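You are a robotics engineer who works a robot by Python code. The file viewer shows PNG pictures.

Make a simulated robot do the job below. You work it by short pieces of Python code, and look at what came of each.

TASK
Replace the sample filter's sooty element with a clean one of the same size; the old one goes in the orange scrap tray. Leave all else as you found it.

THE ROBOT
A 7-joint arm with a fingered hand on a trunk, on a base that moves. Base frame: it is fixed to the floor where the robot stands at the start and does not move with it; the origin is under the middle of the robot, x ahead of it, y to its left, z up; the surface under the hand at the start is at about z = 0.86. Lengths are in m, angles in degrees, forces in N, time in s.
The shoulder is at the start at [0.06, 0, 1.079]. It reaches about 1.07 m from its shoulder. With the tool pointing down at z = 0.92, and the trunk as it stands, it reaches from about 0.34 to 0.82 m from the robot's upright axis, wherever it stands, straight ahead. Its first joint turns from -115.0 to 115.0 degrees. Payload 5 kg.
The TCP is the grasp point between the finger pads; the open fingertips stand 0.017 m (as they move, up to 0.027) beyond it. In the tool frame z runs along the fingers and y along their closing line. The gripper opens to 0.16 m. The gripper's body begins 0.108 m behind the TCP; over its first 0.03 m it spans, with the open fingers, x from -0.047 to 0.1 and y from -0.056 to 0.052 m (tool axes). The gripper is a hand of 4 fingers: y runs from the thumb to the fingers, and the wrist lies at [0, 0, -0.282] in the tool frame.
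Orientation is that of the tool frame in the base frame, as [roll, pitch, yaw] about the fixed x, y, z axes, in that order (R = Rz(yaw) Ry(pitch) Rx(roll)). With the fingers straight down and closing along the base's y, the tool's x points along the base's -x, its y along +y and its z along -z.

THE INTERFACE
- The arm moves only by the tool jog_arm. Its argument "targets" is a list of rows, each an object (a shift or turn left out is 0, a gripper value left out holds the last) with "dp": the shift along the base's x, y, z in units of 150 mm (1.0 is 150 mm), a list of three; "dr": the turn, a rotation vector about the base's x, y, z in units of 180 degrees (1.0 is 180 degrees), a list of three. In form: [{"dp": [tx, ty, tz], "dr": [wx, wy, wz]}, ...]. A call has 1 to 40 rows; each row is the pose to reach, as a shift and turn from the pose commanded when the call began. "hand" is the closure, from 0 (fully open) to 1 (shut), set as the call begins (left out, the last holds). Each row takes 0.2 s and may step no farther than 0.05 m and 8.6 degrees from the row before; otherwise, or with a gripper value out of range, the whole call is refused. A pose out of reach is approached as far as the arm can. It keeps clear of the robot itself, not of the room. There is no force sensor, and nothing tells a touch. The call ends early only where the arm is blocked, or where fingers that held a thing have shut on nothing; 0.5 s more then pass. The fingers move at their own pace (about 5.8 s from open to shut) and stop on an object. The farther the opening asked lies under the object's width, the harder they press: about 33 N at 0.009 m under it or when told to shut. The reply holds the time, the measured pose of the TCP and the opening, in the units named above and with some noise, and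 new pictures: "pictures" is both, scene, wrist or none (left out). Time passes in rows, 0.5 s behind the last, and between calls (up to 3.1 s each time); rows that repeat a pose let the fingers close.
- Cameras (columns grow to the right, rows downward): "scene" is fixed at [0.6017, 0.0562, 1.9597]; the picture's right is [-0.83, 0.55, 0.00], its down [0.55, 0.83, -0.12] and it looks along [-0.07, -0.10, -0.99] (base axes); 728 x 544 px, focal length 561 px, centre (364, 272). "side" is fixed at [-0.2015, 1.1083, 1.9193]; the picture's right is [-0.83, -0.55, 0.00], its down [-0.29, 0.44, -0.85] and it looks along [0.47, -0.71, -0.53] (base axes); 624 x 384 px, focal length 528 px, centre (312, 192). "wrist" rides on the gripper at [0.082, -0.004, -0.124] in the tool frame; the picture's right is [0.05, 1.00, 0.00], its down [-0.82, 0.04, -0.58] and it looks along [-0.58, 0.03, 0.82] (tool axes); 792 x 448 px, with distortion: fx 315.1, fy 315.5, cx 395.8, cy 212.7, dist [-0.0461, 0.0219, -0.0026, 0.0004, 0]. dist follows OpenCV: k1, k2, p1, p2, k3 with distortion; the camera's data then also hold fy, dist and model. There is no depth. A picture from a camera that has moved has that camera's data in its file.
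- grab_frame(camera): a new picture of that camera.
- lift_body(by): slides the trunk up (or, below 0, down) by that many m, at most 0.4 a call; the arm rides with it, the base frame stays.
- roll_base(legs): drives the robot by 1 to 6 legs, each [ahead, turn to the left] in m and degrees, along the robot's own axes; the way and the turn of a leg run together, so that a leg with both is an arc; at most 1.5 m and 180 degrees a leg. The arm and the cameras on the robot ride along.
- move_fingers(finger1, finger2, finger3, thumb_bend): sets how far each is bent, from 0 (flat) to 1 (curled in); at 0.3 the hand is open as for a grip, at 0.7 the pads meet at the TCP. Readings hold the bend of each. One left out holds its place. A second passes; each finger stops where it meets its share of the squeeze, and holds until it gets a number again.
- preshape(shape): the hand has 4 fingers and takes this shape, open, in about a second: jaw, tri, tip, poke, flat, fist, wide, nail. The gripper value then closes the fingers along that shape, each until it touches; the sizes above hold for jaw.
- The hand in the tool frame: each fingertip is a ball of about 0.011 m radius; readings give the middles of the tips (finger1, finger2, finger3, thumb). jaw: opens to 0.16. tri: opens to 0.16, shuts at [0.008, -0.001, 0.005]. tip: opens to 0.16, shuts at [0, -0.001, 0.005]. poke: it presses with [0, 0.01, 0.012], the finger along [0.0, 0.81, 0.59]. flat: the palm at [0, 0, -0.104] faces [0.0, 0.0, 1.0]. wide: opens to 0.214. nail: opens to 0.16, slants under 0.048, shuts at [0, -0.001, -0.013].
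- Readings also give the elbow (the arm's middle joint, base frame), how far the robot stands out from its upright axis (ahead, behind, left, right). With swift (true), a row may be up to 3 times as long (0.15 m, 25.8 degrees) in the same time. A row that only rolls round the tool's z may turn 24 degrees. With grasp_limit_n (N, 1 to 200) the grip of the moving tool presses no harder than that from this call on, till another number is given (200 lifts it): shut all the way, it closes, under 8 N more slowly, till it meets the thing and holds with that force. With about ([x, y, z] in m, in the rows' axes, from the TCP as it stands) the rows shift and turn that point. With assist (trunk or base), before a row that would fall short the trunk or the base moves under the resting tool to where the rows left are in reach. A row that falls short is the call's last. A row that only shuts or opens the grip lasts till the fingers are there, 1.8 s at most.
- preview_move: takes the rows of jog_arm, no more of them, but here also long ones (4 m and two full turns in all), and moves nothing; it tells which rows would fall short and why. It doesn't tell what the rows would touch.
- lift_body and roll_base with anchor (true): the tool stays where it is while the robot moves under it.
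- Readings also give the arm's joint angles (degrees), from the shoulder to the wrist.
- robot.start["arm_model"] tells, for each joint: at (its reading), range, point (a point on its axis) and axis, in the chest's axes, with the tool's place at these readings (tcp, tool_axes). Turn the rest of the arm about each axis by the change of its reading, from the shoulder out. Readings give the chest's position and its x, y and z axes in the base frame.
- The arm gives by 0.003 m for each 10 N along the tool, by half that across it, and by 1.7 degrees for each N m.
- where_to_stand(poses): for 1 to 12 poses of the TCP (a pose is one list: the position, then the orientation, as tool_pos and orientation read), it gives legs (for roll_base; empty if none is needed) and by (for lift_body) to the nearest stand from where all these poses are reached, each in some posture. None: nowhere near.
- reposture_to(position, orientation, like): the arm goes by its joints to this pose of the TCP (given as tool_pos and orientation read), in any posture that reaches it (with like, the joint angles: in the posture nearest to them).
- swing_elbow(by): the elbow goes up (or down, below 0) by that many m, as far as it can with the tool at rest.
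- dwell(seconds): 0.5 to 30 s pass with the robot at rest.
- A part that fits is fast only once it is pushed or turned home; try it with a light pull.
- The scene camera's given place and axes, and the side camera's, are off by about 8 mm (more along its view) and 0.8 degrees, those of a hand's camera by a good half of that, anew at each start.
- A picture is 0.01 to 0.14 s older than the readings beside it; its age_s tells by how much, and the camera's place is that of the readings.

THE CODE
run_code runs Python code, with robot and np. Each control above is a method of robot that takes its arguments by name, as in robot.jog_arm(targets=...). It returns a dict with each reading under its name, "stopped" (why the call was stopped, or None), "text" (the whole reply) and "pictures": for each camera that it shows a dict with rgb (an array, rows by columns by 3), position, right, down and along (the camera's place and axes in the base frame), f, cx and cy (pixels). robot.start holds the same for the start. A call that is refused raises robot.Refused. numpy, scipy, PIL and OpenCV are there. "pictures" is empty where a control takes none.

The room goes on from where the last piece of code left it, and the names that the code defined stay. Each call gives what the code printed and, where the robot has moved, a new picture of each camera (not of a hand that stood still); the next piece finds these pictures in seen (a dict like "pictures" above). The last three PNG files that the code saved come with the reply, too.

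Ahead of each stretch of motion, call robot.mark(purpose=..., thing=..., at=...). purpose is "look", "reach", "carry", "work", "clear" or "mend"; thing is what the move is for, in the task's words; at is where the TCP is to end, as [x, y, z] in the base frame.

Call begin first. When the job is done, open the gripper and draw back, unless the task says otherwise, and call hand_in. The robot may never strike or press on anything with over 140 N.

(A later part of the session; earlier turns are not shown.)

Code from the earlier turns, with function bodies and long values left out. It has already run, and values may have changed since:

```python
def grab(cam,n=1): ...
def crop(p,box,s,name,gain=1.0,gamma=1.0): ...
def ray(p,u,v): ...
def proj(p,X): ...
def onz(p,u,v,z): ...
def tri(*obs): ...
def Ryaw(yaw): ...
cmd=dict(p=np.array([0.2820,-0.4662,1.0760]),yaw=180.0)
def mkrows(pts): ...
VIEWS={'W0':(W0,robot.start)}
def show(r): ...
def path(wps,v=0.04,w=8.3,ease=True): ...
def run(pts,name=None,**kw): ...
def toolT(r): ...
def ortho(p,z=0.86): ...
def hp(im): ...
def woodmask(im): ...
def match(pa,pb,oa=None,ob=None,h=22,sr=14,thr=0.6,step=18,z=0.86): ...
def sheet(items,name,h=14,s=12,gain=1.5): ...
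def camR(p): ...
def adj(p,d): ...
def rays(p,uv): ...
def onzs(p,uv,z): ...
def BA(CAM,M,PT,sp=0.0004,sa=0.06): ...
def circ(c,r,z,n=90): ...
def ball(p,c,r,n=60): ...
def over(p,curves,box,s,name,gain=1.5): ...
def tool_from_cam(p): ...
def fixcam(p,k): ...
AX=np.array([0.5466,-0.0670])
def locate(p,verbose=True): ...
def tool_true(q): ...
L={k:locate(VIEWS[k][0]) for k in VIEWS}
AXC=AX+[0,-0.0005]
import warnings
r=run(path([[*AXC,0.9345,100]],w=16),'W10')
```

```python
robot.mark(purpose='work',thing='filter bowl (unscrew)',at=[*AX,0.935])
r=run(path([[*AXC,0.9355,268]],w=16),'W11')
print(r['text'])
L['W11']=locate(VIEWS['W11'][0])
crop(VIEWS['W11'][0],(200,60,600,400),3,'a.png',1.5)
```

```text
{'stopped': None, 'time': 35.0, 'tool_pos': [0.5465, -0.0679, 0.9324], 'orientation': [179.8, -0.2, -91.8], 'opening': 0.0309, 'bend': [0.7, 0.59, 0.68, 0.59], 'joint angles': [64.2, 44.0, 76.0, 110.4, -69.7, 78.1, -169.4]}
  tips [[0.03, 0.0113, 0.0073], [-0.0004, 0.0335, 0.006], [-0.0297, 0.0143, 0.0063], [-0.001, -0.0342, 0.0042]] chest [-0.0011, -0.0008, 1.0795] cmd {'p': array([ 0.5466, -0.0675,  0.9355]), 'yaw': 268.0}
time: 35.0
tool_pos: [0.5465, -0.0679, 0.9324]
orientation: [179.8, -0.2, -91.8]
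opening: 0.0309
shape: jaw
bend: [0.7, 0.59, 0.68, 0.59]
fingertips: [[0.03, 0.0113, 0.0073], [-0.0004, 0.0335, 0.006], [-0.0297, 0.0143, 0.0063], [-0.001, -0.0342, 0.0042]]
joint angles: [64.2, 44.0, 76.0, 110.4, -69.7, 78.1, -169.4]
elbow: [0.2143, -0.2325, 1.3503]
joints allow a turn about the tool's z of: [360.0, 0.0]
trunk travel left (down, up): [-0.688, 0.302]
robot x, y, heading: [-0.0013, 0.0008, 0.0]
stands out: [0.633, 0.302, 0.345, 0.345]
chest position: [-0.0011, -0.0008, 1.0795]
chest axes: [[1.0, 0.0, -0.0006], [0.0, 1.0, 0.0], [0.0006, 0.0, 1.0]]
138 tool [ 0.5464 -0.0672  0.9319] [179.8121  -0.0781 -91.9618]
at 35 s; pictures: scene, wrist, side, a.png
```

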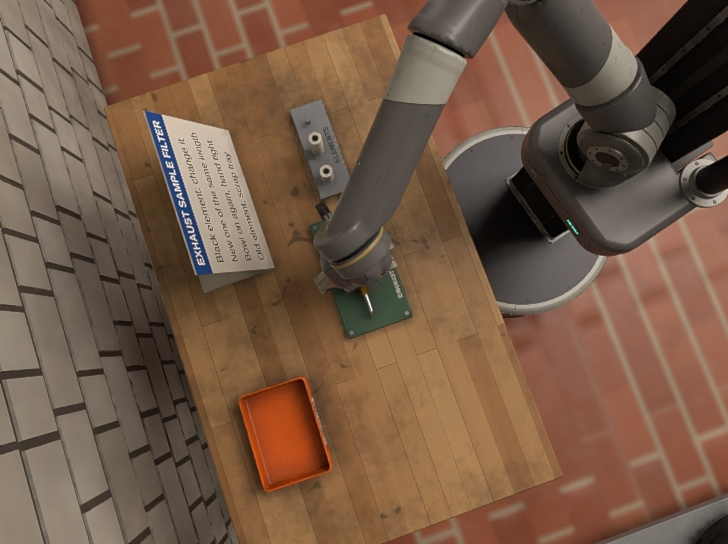

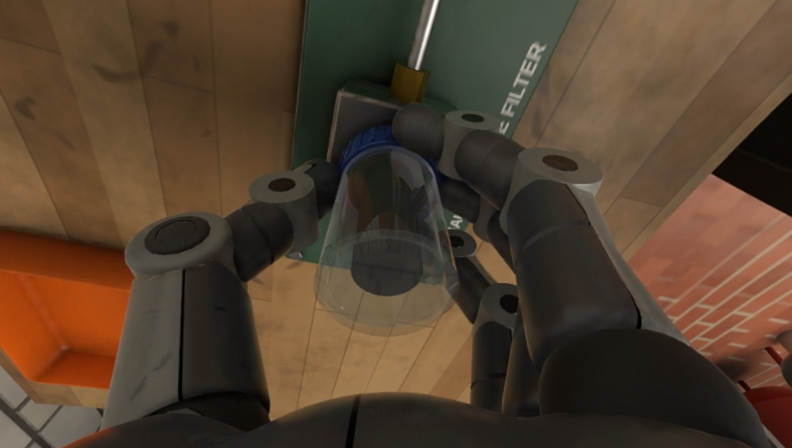

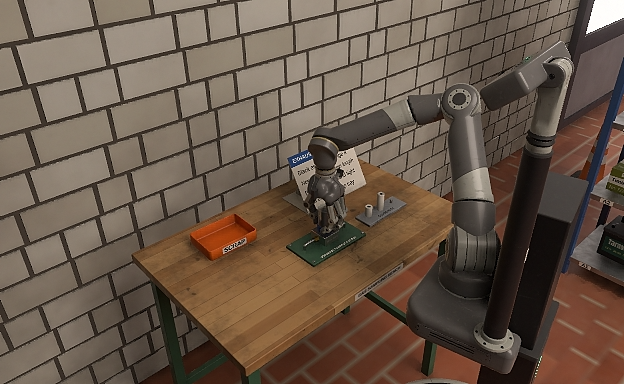

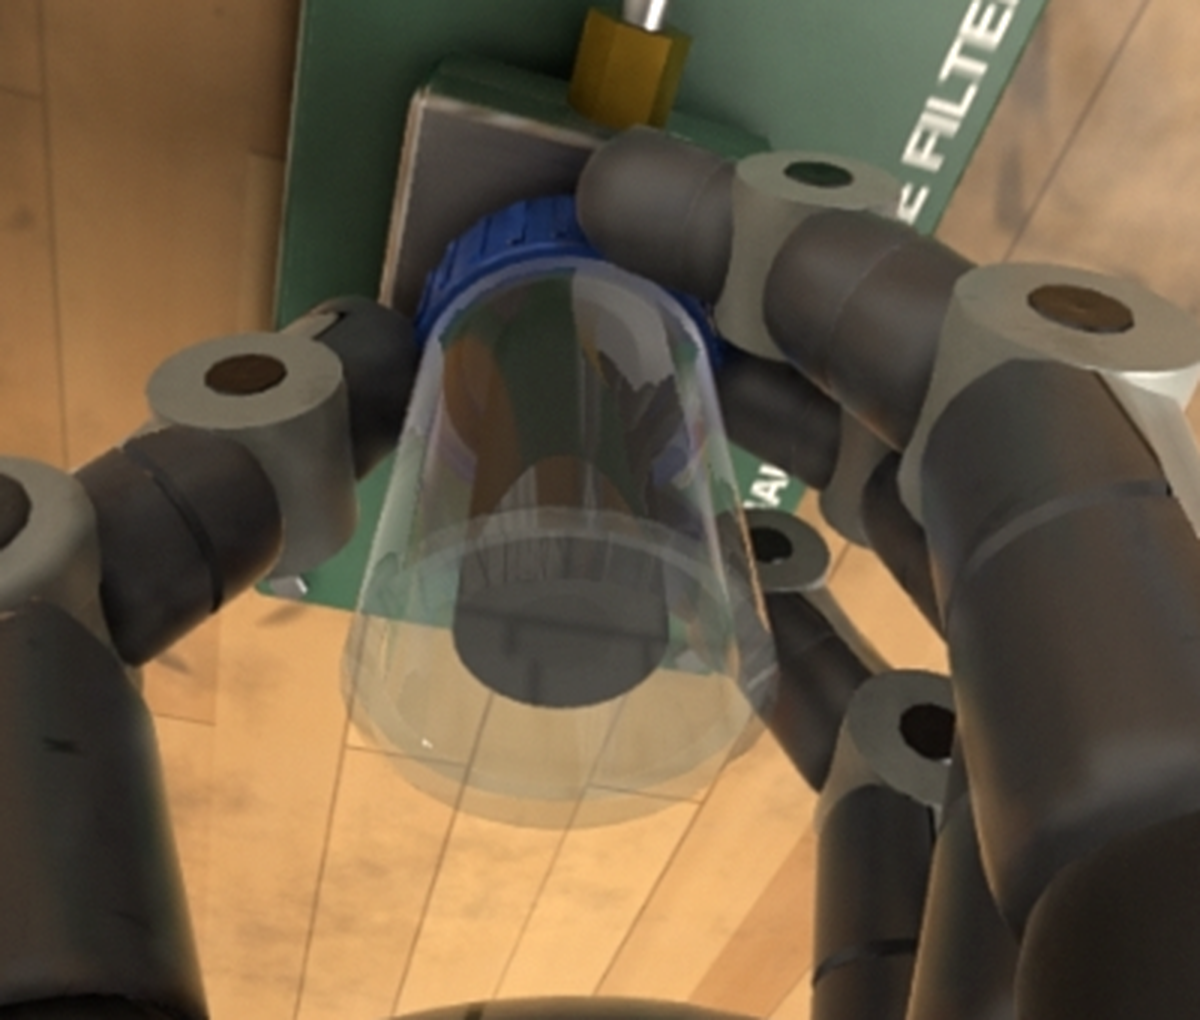

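```python
robot.mark(purpose='work',thing='filter bowl (regrip and unscrew)',at=[*AX,0.935])
r=run([[*AXC,0.932,268]]*4,hand=0.6)
assert r['opening']>0.052
r=run(path([[*AXC,0.932,-95]],w=23),'W12')
assert r['stopped'] is None
L['W12']=locate(VIEWS['W12'][0])
r=run([[*AXC,0.932,-95]],'W13',hand=1.0)
L['W13']=locate(VIEWS['W13'][0])
r=run(path([[*AXC,0.9365,110]],w=16),'W14')
L['W14']=locate(VIEWS['W14'][0])
crop(VIEWS['W14'][0],(200,60,600,400),3,'a.png',1.5)
```

```text
{'stopped': None, 'time': 36.2, 'tool_pos': [0.5462, -0.0675, 0.9321], 'orientation': [-179.9, -0.2, -92.0], 'opening': 0.0698, 'bend': [0.54, 0.52, 0.53, 0.52], 'joint angles': [64.2, 44.0, 76.0, 110.5, -69.7, 77.8, -169.0]}
  tips [[0.0298, 0.0429, 0.0055], [-0.0001, 0.046, 0.0064], [-0.0296, 0.0443, 0.0065], [-0.0001, -0.0492, 0.0047]] chest [-0.0017, -0.0008, 1.0794] cmd {'p': array([ 0.5466, -0.0675,  0.932 ]), 'yaw': 268.0}
{'stopped': None, 'time': 40.1, 'tool_pos': [0.5464, -0.0679, 0.9319], 'orientation': [179.9, 0.1, -95.2], 'opening': 0.0653, 'bend': [0.54, 0.54, 0.54, 0.54], 'joint angles': [21.6, 19.5, 15.9, 110.4, -22.6, 59.7, 166.8]}
  tips [[0.0298, 0.0429, 0.0055], [-0.0007, 0.0432, 0.006], [-0.0306, 0.0428, 0.0057], [-0.0002, -0.0445, 0.0037]] chest [-0.0018, -0.0008, 1.0791] cmd {'p': array([ 0.5466, -0.0675,  0.932 ]), 'yaw': -95.0}
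182 tool [ 0.5463 -0.067   0.9314] [179.9188   0.1279 -95.2748]
{'stopped': None, 'time': 44.5, 'tool_pos': [0.5474, -0.0684, 0.9314], 'orientation': [179.8, 0.1, -94.8], 'opening': 0.0328, 'bend': [0.7, 0.59, 0.68, 0.59], 'joint angles': [21.6, 19.6, 16.0, 110.4, -22.7, 59.8, 166.5]}
  tips [[0.0301, 0.0105, 0.006], [-0.0004, 0.0328, 0.0057], [-0.0304, 0.017, 0.006], [0.0003, -0.0343, 0.003]] chest [-0.0013, -0.0009, 1.079] cmd {'p': array([ 0.5466, -0.0675,  0.932 ]), 'yaw': -95.0}
159 tool [ 0.5465 -0.0675  0.9307] [179.81     0.1222 -94.8675]
{'stopped': None, 'time': 47.7, 'tool_pos': [0.5467, -0.0665, 0.9317], 'orientation': [179.7, -0.2, 110.0], 'opening': 0.0322, 'bend': [0.7, 0.59, 0.68, 0.59], 'joint angles': [52.9, 28.4, 55.3, 111.0, -45.8, 64.7, -21.7]}
  tips [[0.0301, 0.0105, 0.006], [-0.0004, 0.0328, 0.0057], [-0.0302, 0.0154, 0.006], [0.0003, -0.0343, 0.003]] chest [-0.0012, -0.0009, 1.0796] cmd {'p': array([ 0.5466, -0.0675,  0.9365]), 'yaw': 110.0}
218 tool [ 0.5463 -0.0661  0.932 ] [179.7392  -0.0135 109.7613]
at 48 s; pictures: scene, wrist, side, a.png
```

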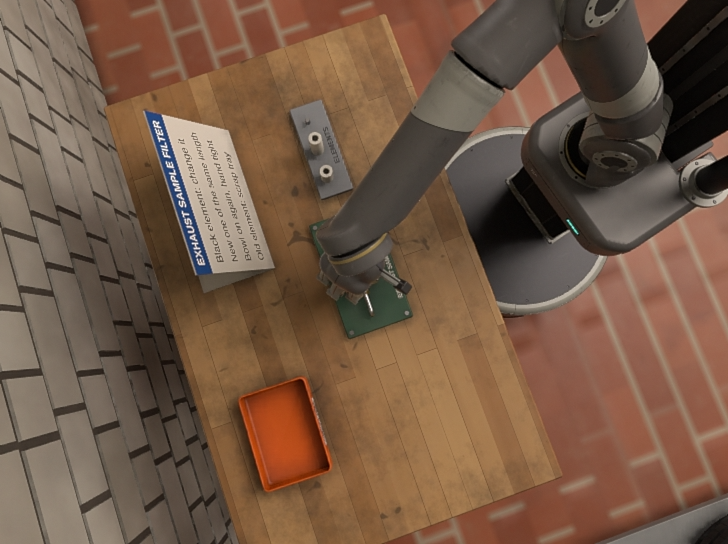

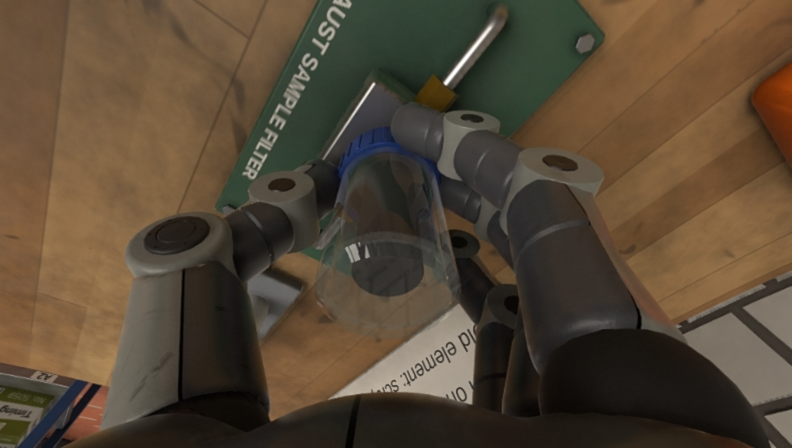

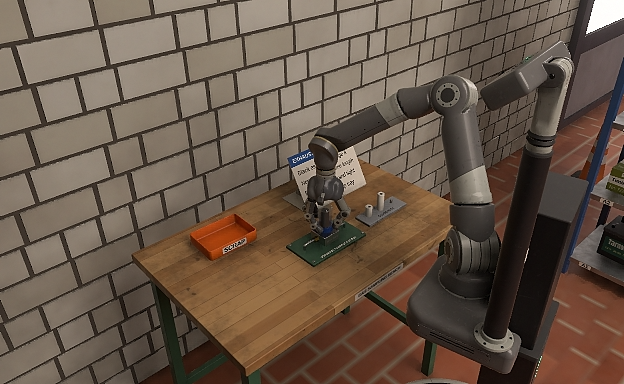

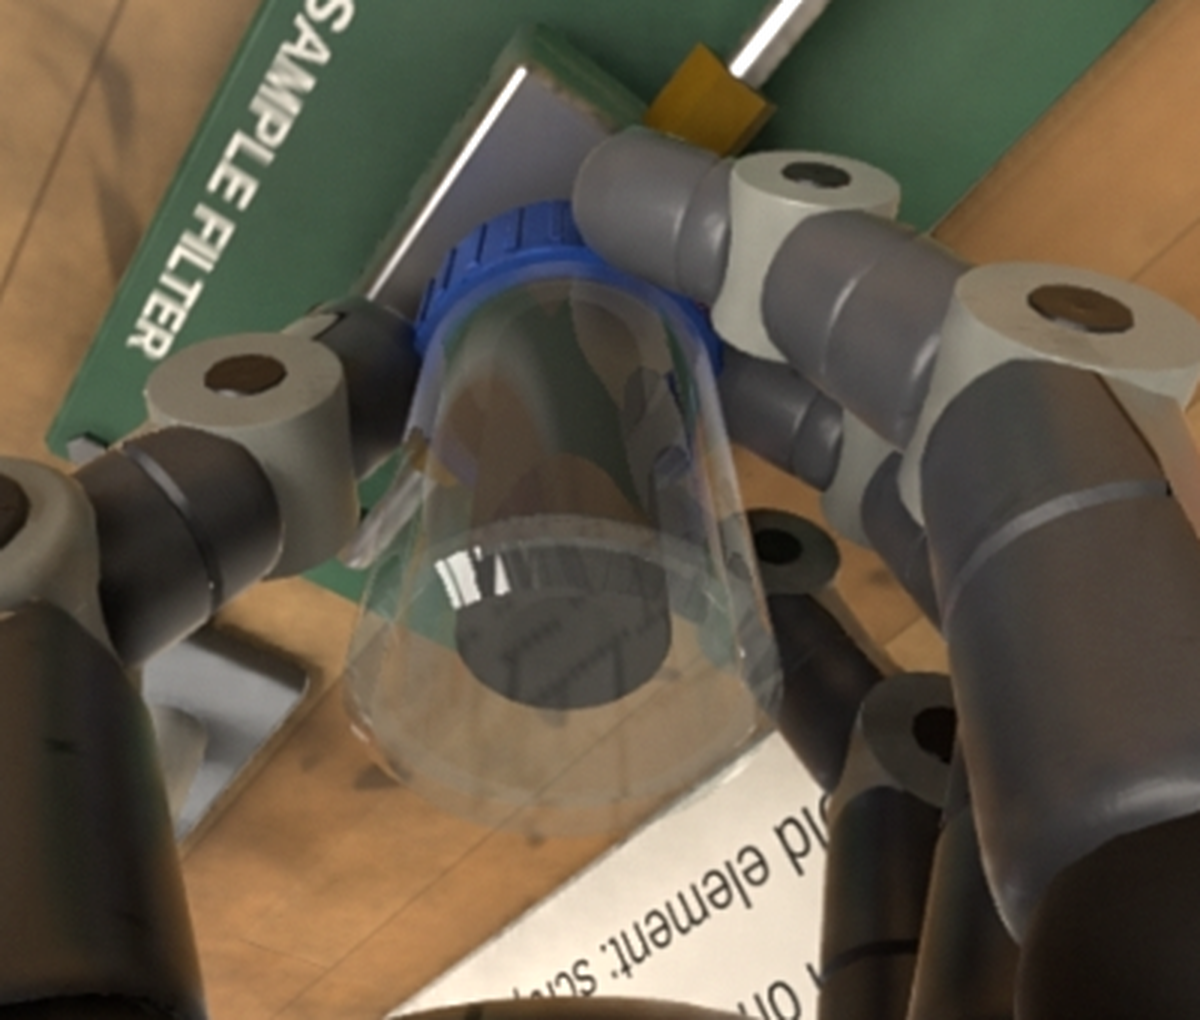

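```python
robot.mark(purpose='work',thing='filter bowl (unscrew)',at=[*AX,0.937])
r=run(path([[*AXC,0.937,269]],w=16),'W15')
L['W15']=locate(VIEWS['W15'][0])
crop(VIEWS['W15'][0],(200,60,600,400),3,'a.png',1.5)
crop(grab('side',4),(280,170,380,260),10,'c.png',1.5)
```

```text
{'stopped': None, 'time': 50.1, 'tool_pos': [0.5466, -0.0675, 0.933], 'orientation': [179.7, -0.2, -91.1], 'opening': 0.0322, 'bend': [0.7, 0.59, 0.68, 0.59], 'joint angles': [64.1, 44.0, 76.1, 110.3, -69.7, 78.4, -170.4]}
  tips [[0.0301, 0.0105, 0.006], [-0.0004, 0.0328, 0.0057], [-0.0296, 0.0152, 0.0056], [0.0003, -0.0343, 0.003]] chest [0.0014, -0.0008, 1.0778] cmd {'p': array([ 0.5466, -0.0675,  0.937 ]), 'yaw': 269.0}
105 tool [ 0.5469 -0.0676  0.9326] [179.6488  -0.0691 -91.2137]
at 50 s; pictures: scene, wrist, side, a.png, c.png
```

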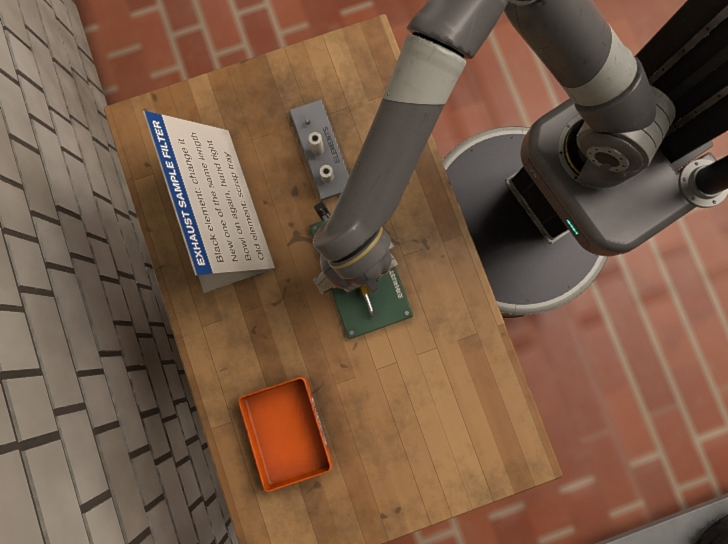

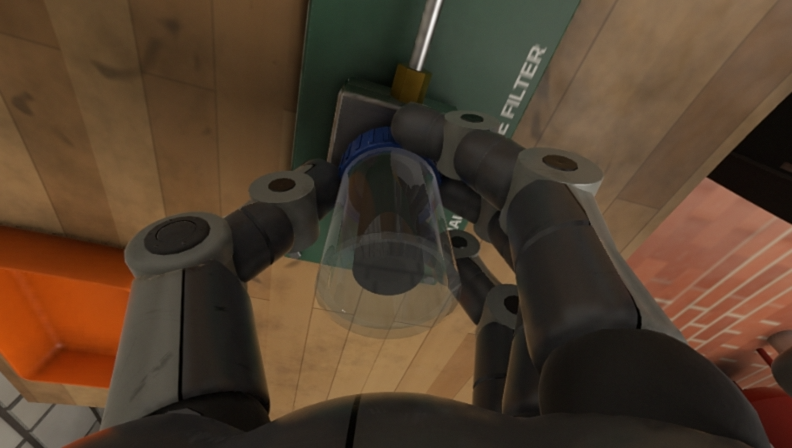

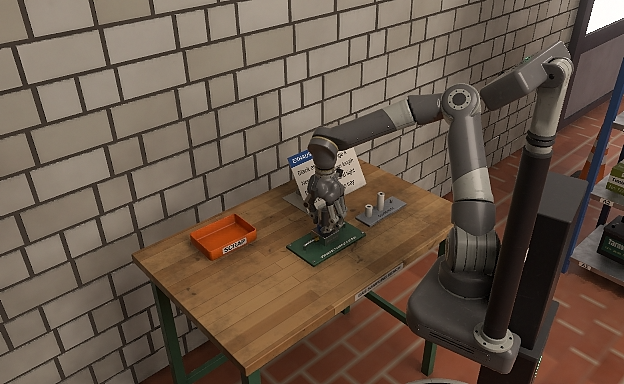

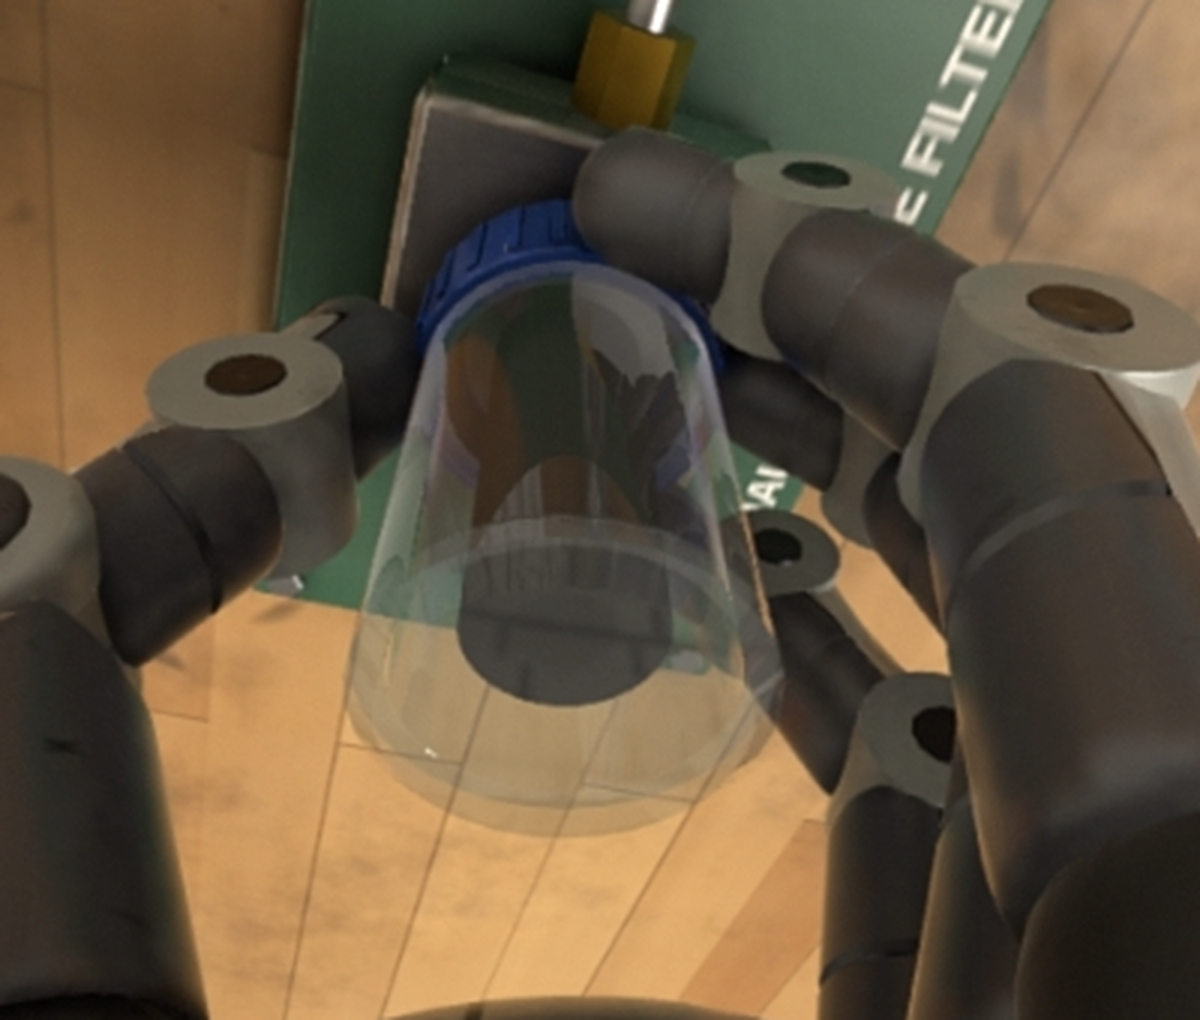

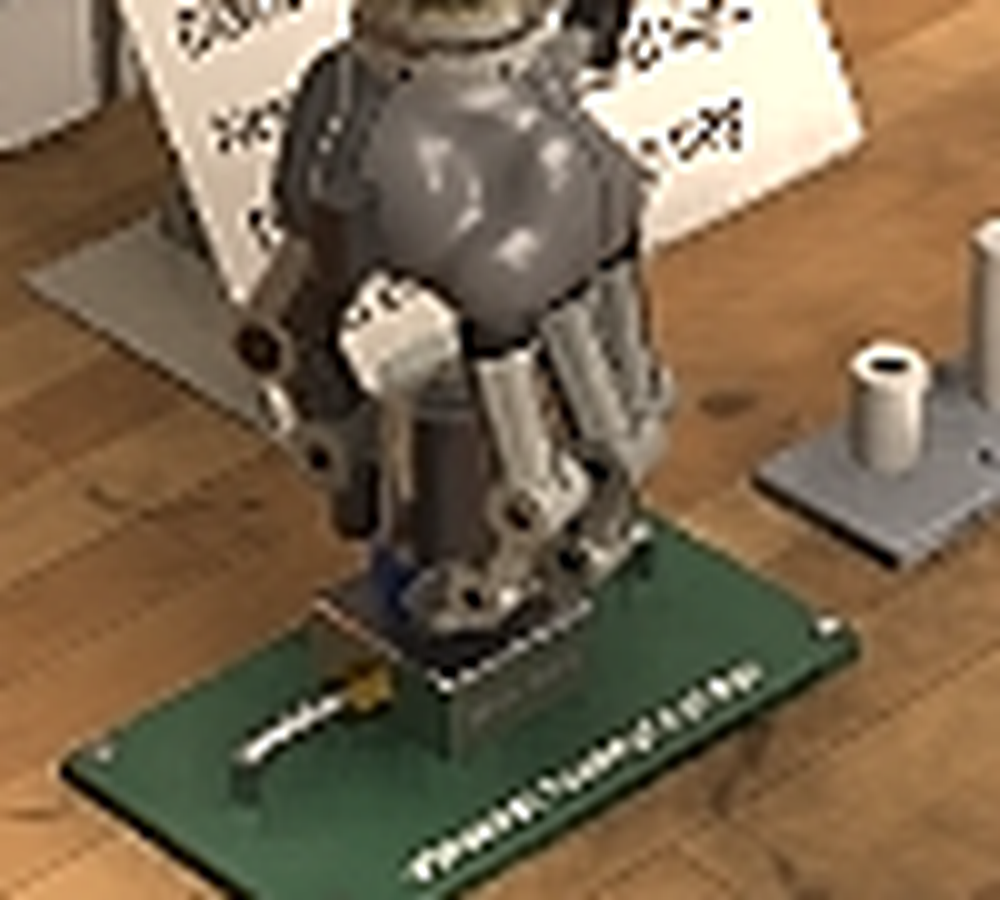

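```python
robot.mark(purpose='work',thing='filter bowl (regrip and unscrew)',at=[*AX,0.939])
r=run([[*AXC,0.9345,269]]*4,hand=0.6)
assert r['opening']>0.052
r=run(path([[*AXC,0.935,-95]],w=23),'W16')
assert r['stopped'] is None
L['W16']=locate(VIEWS['W16'][0])
r=run([[*AXC,0.935,-95]],'W17',hand=1.0)
L['W17']=locate(VIEWS['W17'][0])
r=run(path([[*AXC,0.9395,110]],w=16),'W18')
L['W18']=locate(VIEWS['W18'][0])
crop(VIEWS['W16'][0],(200,60,600,400),3,'b.png',1.5)
crop(VIEWS['W18'][0],(200,60,600,400),3,'a.png',1.5)
```

```text
{'stopped': None, 'time': 51.5, 'tool_pos': [0.5467, -0.0669, 0.9343], 'orientation': [-179.9, 0.1, -90.9], 'opening': 0.0656, 'bend': [0.54, 0.54, 0.54, 0.54], 'joint angles': [64.6, 43.9, 76.5, 110.5, -69.5, 78.0, -170.4]}
  tips [[0.0305, 0.0432, 0.0058], [-0.0001, 0.0432, 0.0059], [-0.0302, 0.0414, 0.0061], [0.0, -0.0467, 0.0038]] chest [0.0001, -0.0003, 1.0782] cmd {'p': array([ 0.5466, -0.0675,  0.9345]), 'yaw': 269.0}
{'stopped': None, 'time': 55.8, 'tool_pos': [0.5456, -0.0663, 0.9363], 'orientation': [-180.0, 0.1, -94.8], 'opening': 0.0648, 'bend': [0.54, 0.54, 0.54, 0.54], 'joint angles': [23.2, 19.2, 17.8, 110.5, -23.3, 60.1, 166.9]}
  tips [[0.0305, 0.0432, 0.0058], [-0.0001, 0.0432, 0.0059], [-0.0302, 0.0414, 0.0061], [0.0001, -0.0453, 0.0039]] chest [0.0001, -0.001, 1.0787] cmd {'p': array([ 0.5466, -0.0675,  0.935 ]), 'yaw': -95.0}
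195 tool [ 0.5455 -0.0663  0.9356] [179.9953   0.2033 -94.8618]
{'stopped': None, 'time': 59.9, 'tool_pos': [0.5452, -0.0685, 0.935], 'orientation': [179.9, 0.1, -94.7], 'opening': 0.032, 'bend': [0.7, 0.59, 0.68, 0.58], 'joint angles': [23.2, 19.2, 17.8, 110.5, -23.3, 60.1, 166.7]}
  tips [[0.0299, 0.0105, 0.007], [0.0002, 0.0322, 0.006], [-0.0299, 0.0143, 0.0059], [0.0009, -0.0352, 0.0041]] chest [0.0004, -0.0011, 1.0787] cmd {'p': array([ 0.5466, -0.0675,  0.935 ]), 'yaw': -95.0}
185 tool [ 0.5455 -0.0672  0.9349] [179.9078   0.1942 -94.7494]
{'stopped': None, 'time': 63.1, 'tool_pos': [0.5465, -0.0668, 0.9363], 'orientation': [179.9, 0.1, 110.4], 'opening': 0.0312, 'bend': [0.7, 0.59, 0.68, 0.59], 'joint angles': [52.9, 27.9, 55.3, 110.6, -45.6, 65.4, -22.6]}
  tips [[0.0299, 0.0105, 0.007], [0.0002, 0.0322, 0.006], [-0.0299, 0.0141, 0.0068], [-0.0002, -0.0344, 0.0039]] chest [0.0, -0.0004, 1.0786] cmd {'p': array([ 0.5466, -0.0675,  0.9395]), 'yaw': 110.0}
229 tool [ 0.547  -0.0661  0.9362] [179.8827   0.1209 110.1954]
at 63 s; pictures: scene, wrist, side, b.png, a.png
```

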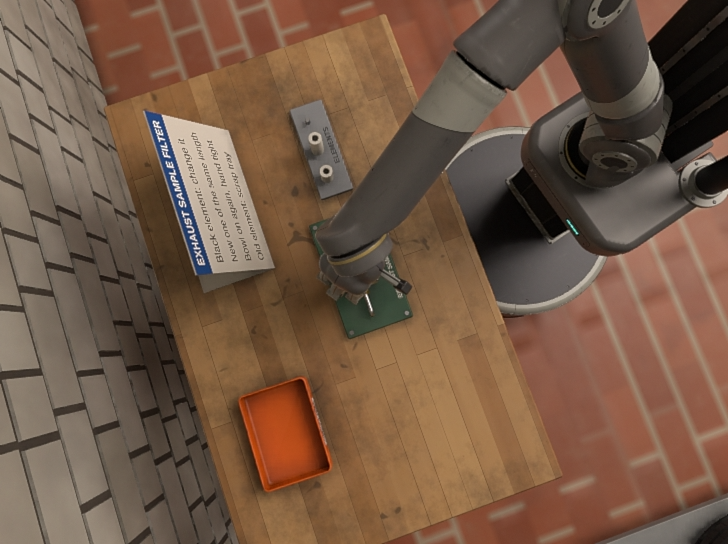

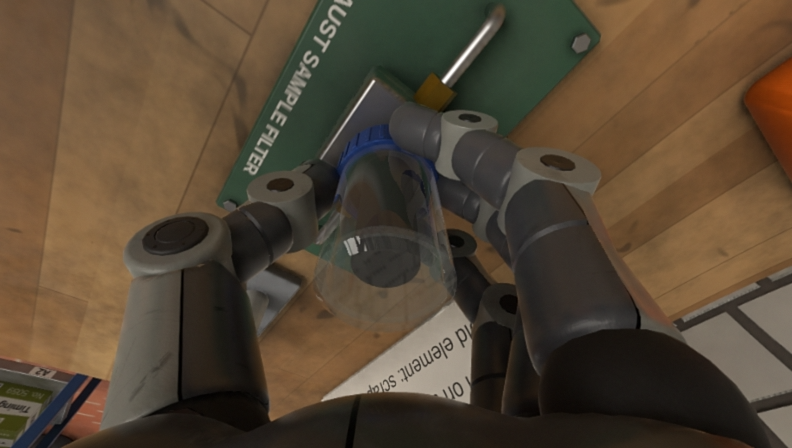

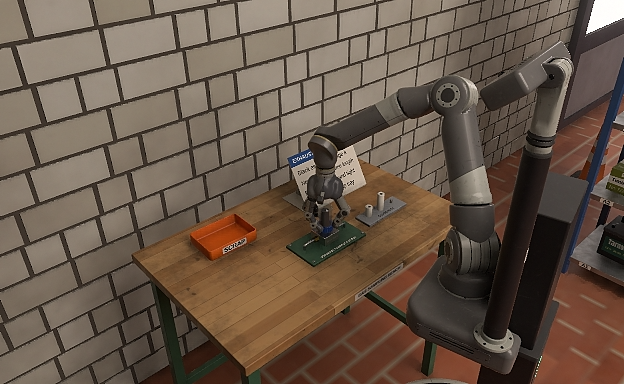

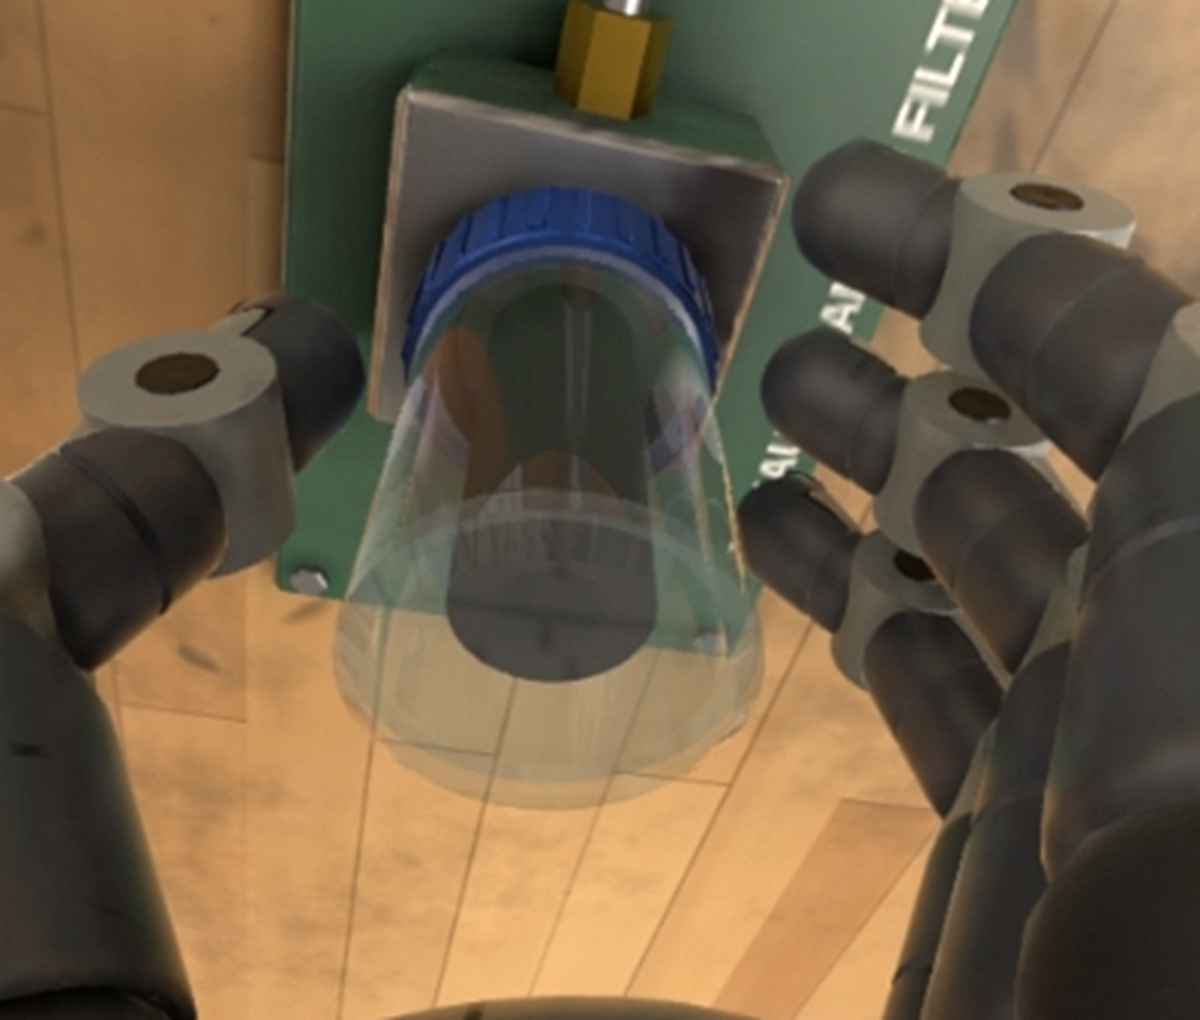

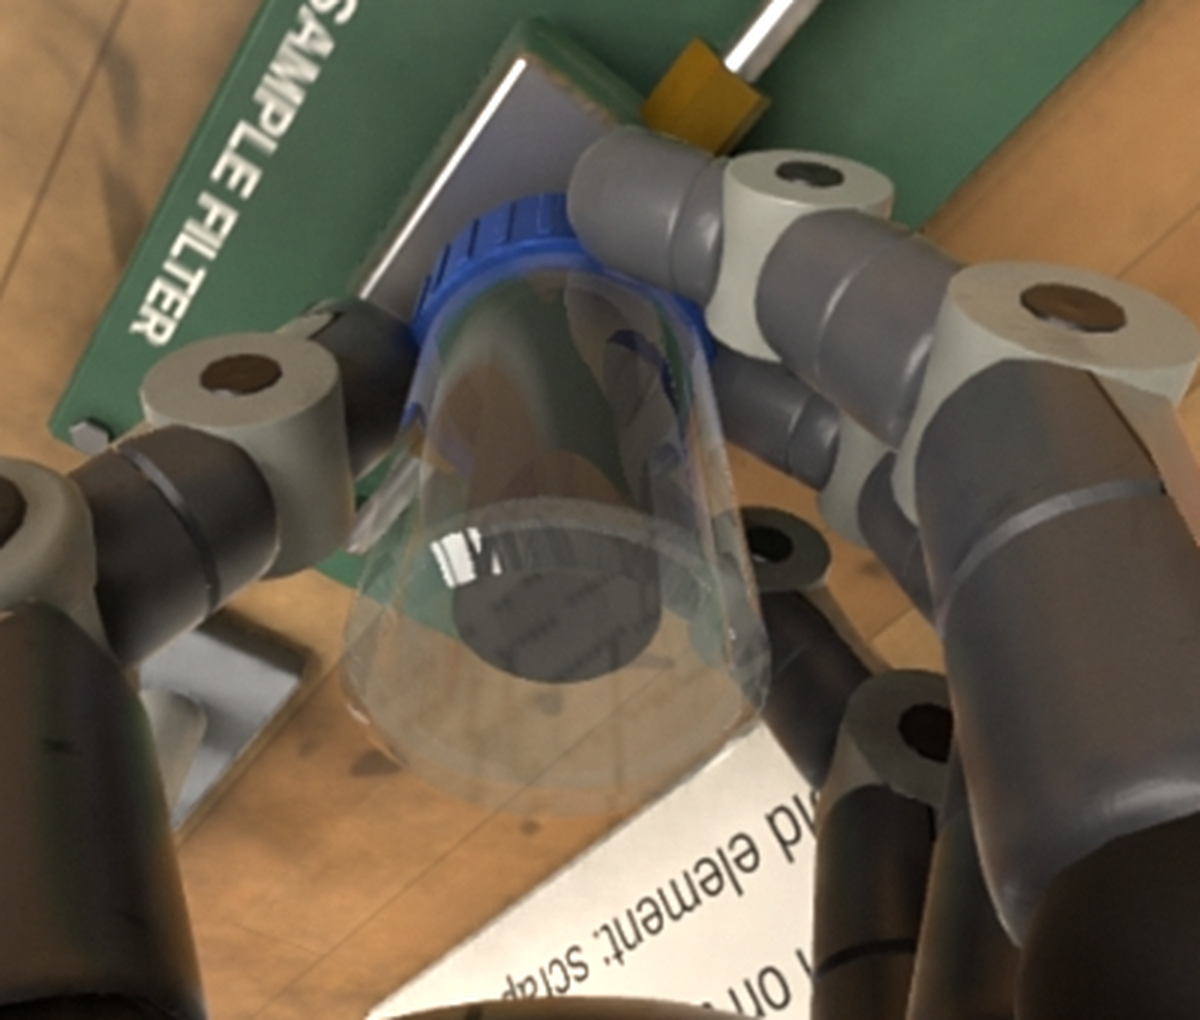

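```python
robot.mark(purpose='work',thing='filter bowl (unscrew)',at=[*AX,0.941])
r=run(path([[*AXC,0.941,269]],w=16),'W19')
L['W19']=locate(VIEWS['W19'][0])
crop(VIEWS['W19'][0],(200,60,600,400),3,'a.png',1.5)
```

```text
{'stopped': None, 'time': 65.8, 'tool_pos': [0.5468, -0.0656, 0.9419], 'orientation': [-179.8, -0.1, -91.0], 'opening': 0.0313, 'bend': [0.7, 0.59, 0.68, 0.58], 'joint angles': [64.9, 43.0, 76.8, 110.3, -68.9, 78.4, -170.9]}
  tips [[0.0299, 0.0105, 0.007], [0.0002, 0.0322, 0.006], [-0.0299, 0.0139, 0.0053], [-0.0004, -0.0349, 0.0042]] chest [-0.0004, -0.0006, 1.0792] cmd {'p': array([ 0.5466, -0.0675,  0.941 ]), 'yaw': 269.0}
137 tool [ 0.5462 -0.0671  0.9417] [-179.804    -0.0607  -91.0048]
at 66 s; pictures: scene, wrist, side, a.png
```

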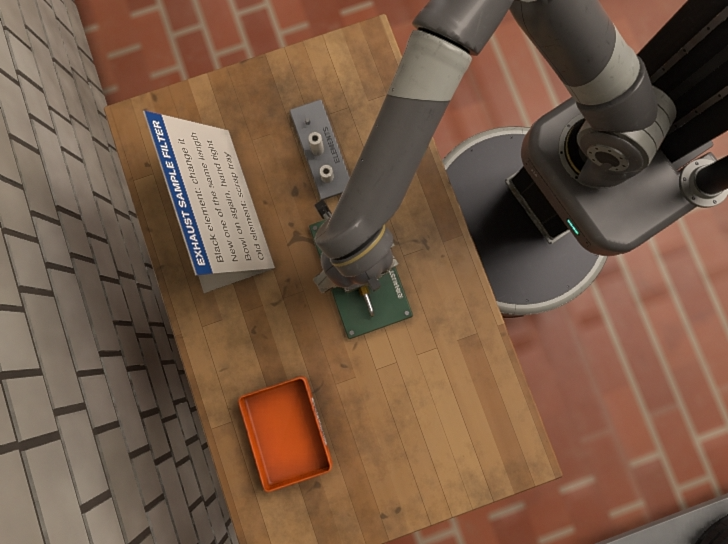

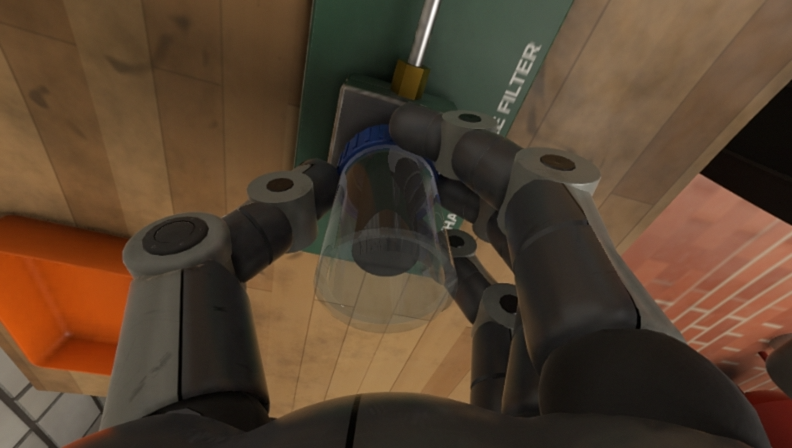

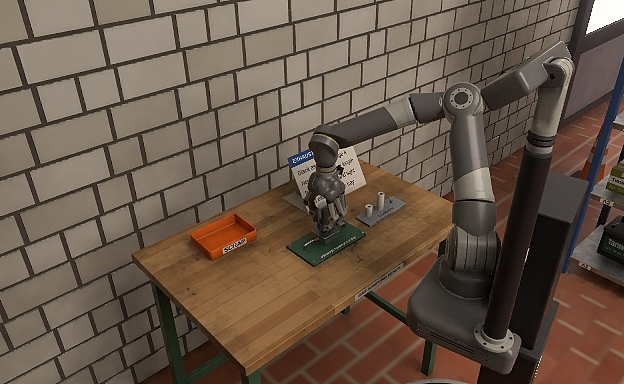

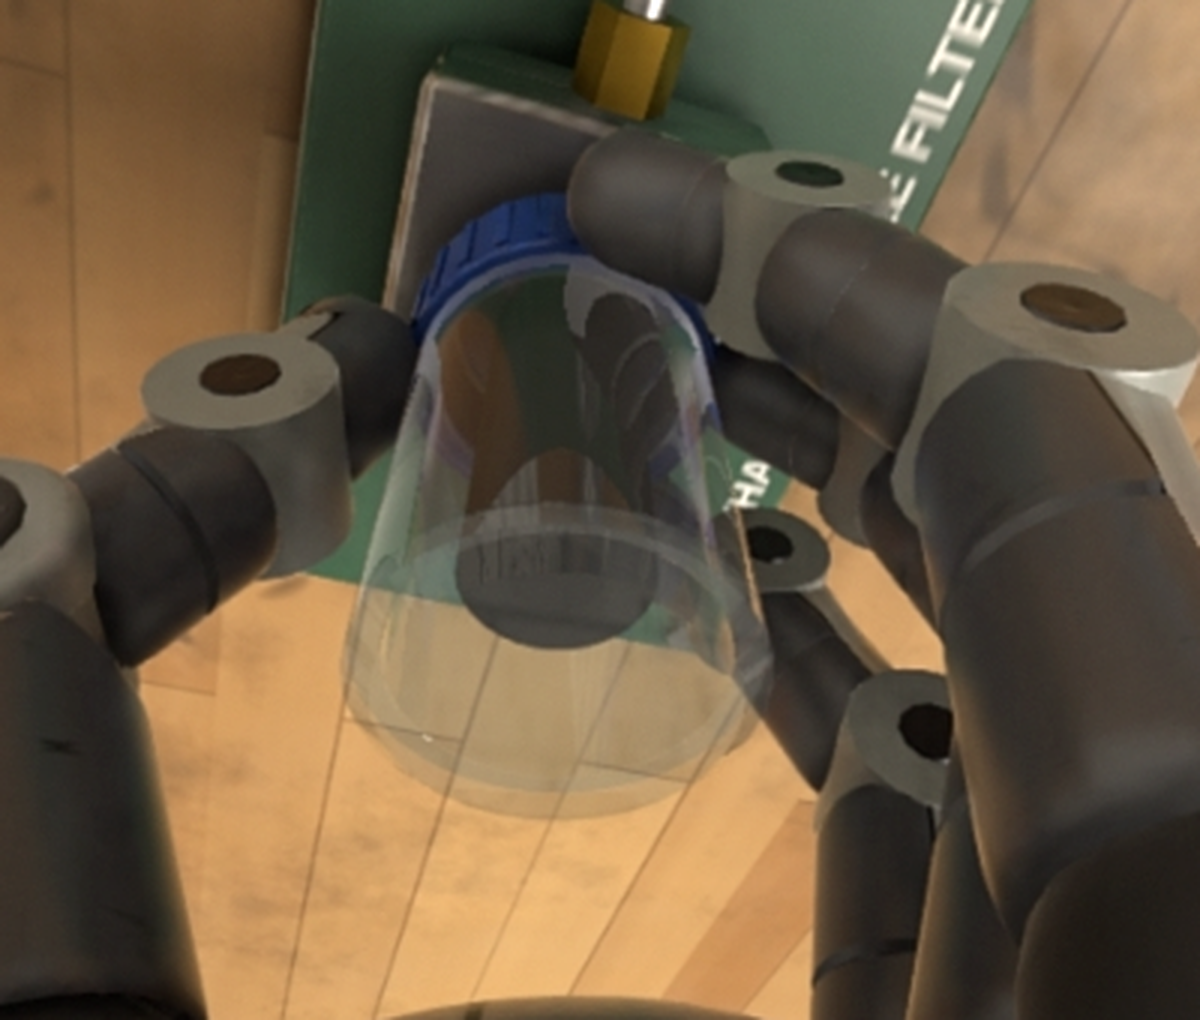

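```python
def smooth(wps,rad=0.03,n=6):
    """round the corners of a waypoint list (x,y,z,yaw), starting from the commanded pose"""
    P_=np.array([[*cmd['p'],cmd['yaw']]]+[list(x) for x in wps],float);out=[]
    for i in range(1,len(P_)-1):
        a,b,c=P_[i-1:i+2];la=np.linalg.norm((a-b)[:3]);lc=np.linalg.norm((c-b)[:3])
        rr=rad[i-1] if np.ndim(rad) else rad
        A=b+(a-b)*min(rr/la,0.5);B=b+(c-b)*min(rr/lc,0.5)
        for s in np.linspace(0,1,n):out.append((1-s)**2*A+2*s*(1-s)*b+s*s*B)
    out.append(P_[-1]);return out
BW=np.array([0.535,0.15])
robot.mark(purpose='carry',thing='filter bowl',at=[*BW,0.884])
r=run(path([[*AXC,1.0,268]],v=0.018),'W20')
L['W20']=locate(VIEWS['W20'][0])
crop(VIEWS['W20'][0],(200,60,600,400),3,'a.png',1.5)
crop(grab('side',4),(280,150,380,260),9,'c.png',1.5)
```

```text
{'stopped': None, 'time': 67.3, 'tool_pos': [0.5474, -0.0689, 1.0019], 'orientation': [180.0, 0.2, -92.0], 'opening': 0.0308, 'bend': [0.7, 0.59, 0.68, 0.59], 'joint angles': [68.7, 53.2, 92.5, 106.1, -83.8, 98.8, -172.5]}
  tips [[0.0299, 0.0087, 0.0068], [0.0002, 0.0322, 0.006], [-0.0299, 0.0139, 0.0053], [-0.0004, -0.0349, 0.0042]] chest [-0.0003, -0.0005, 1.0793] cmd {'p': array([ 0.5466, -0.0675,  1.    ]), 'yaw': 268.0}
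248 tool [ 0.5467 -0.0679  1.0009] [-179.997     0.3274  -92.0419]
at 67 s; pictures: scene, wrist, side, a.png, c.png
```

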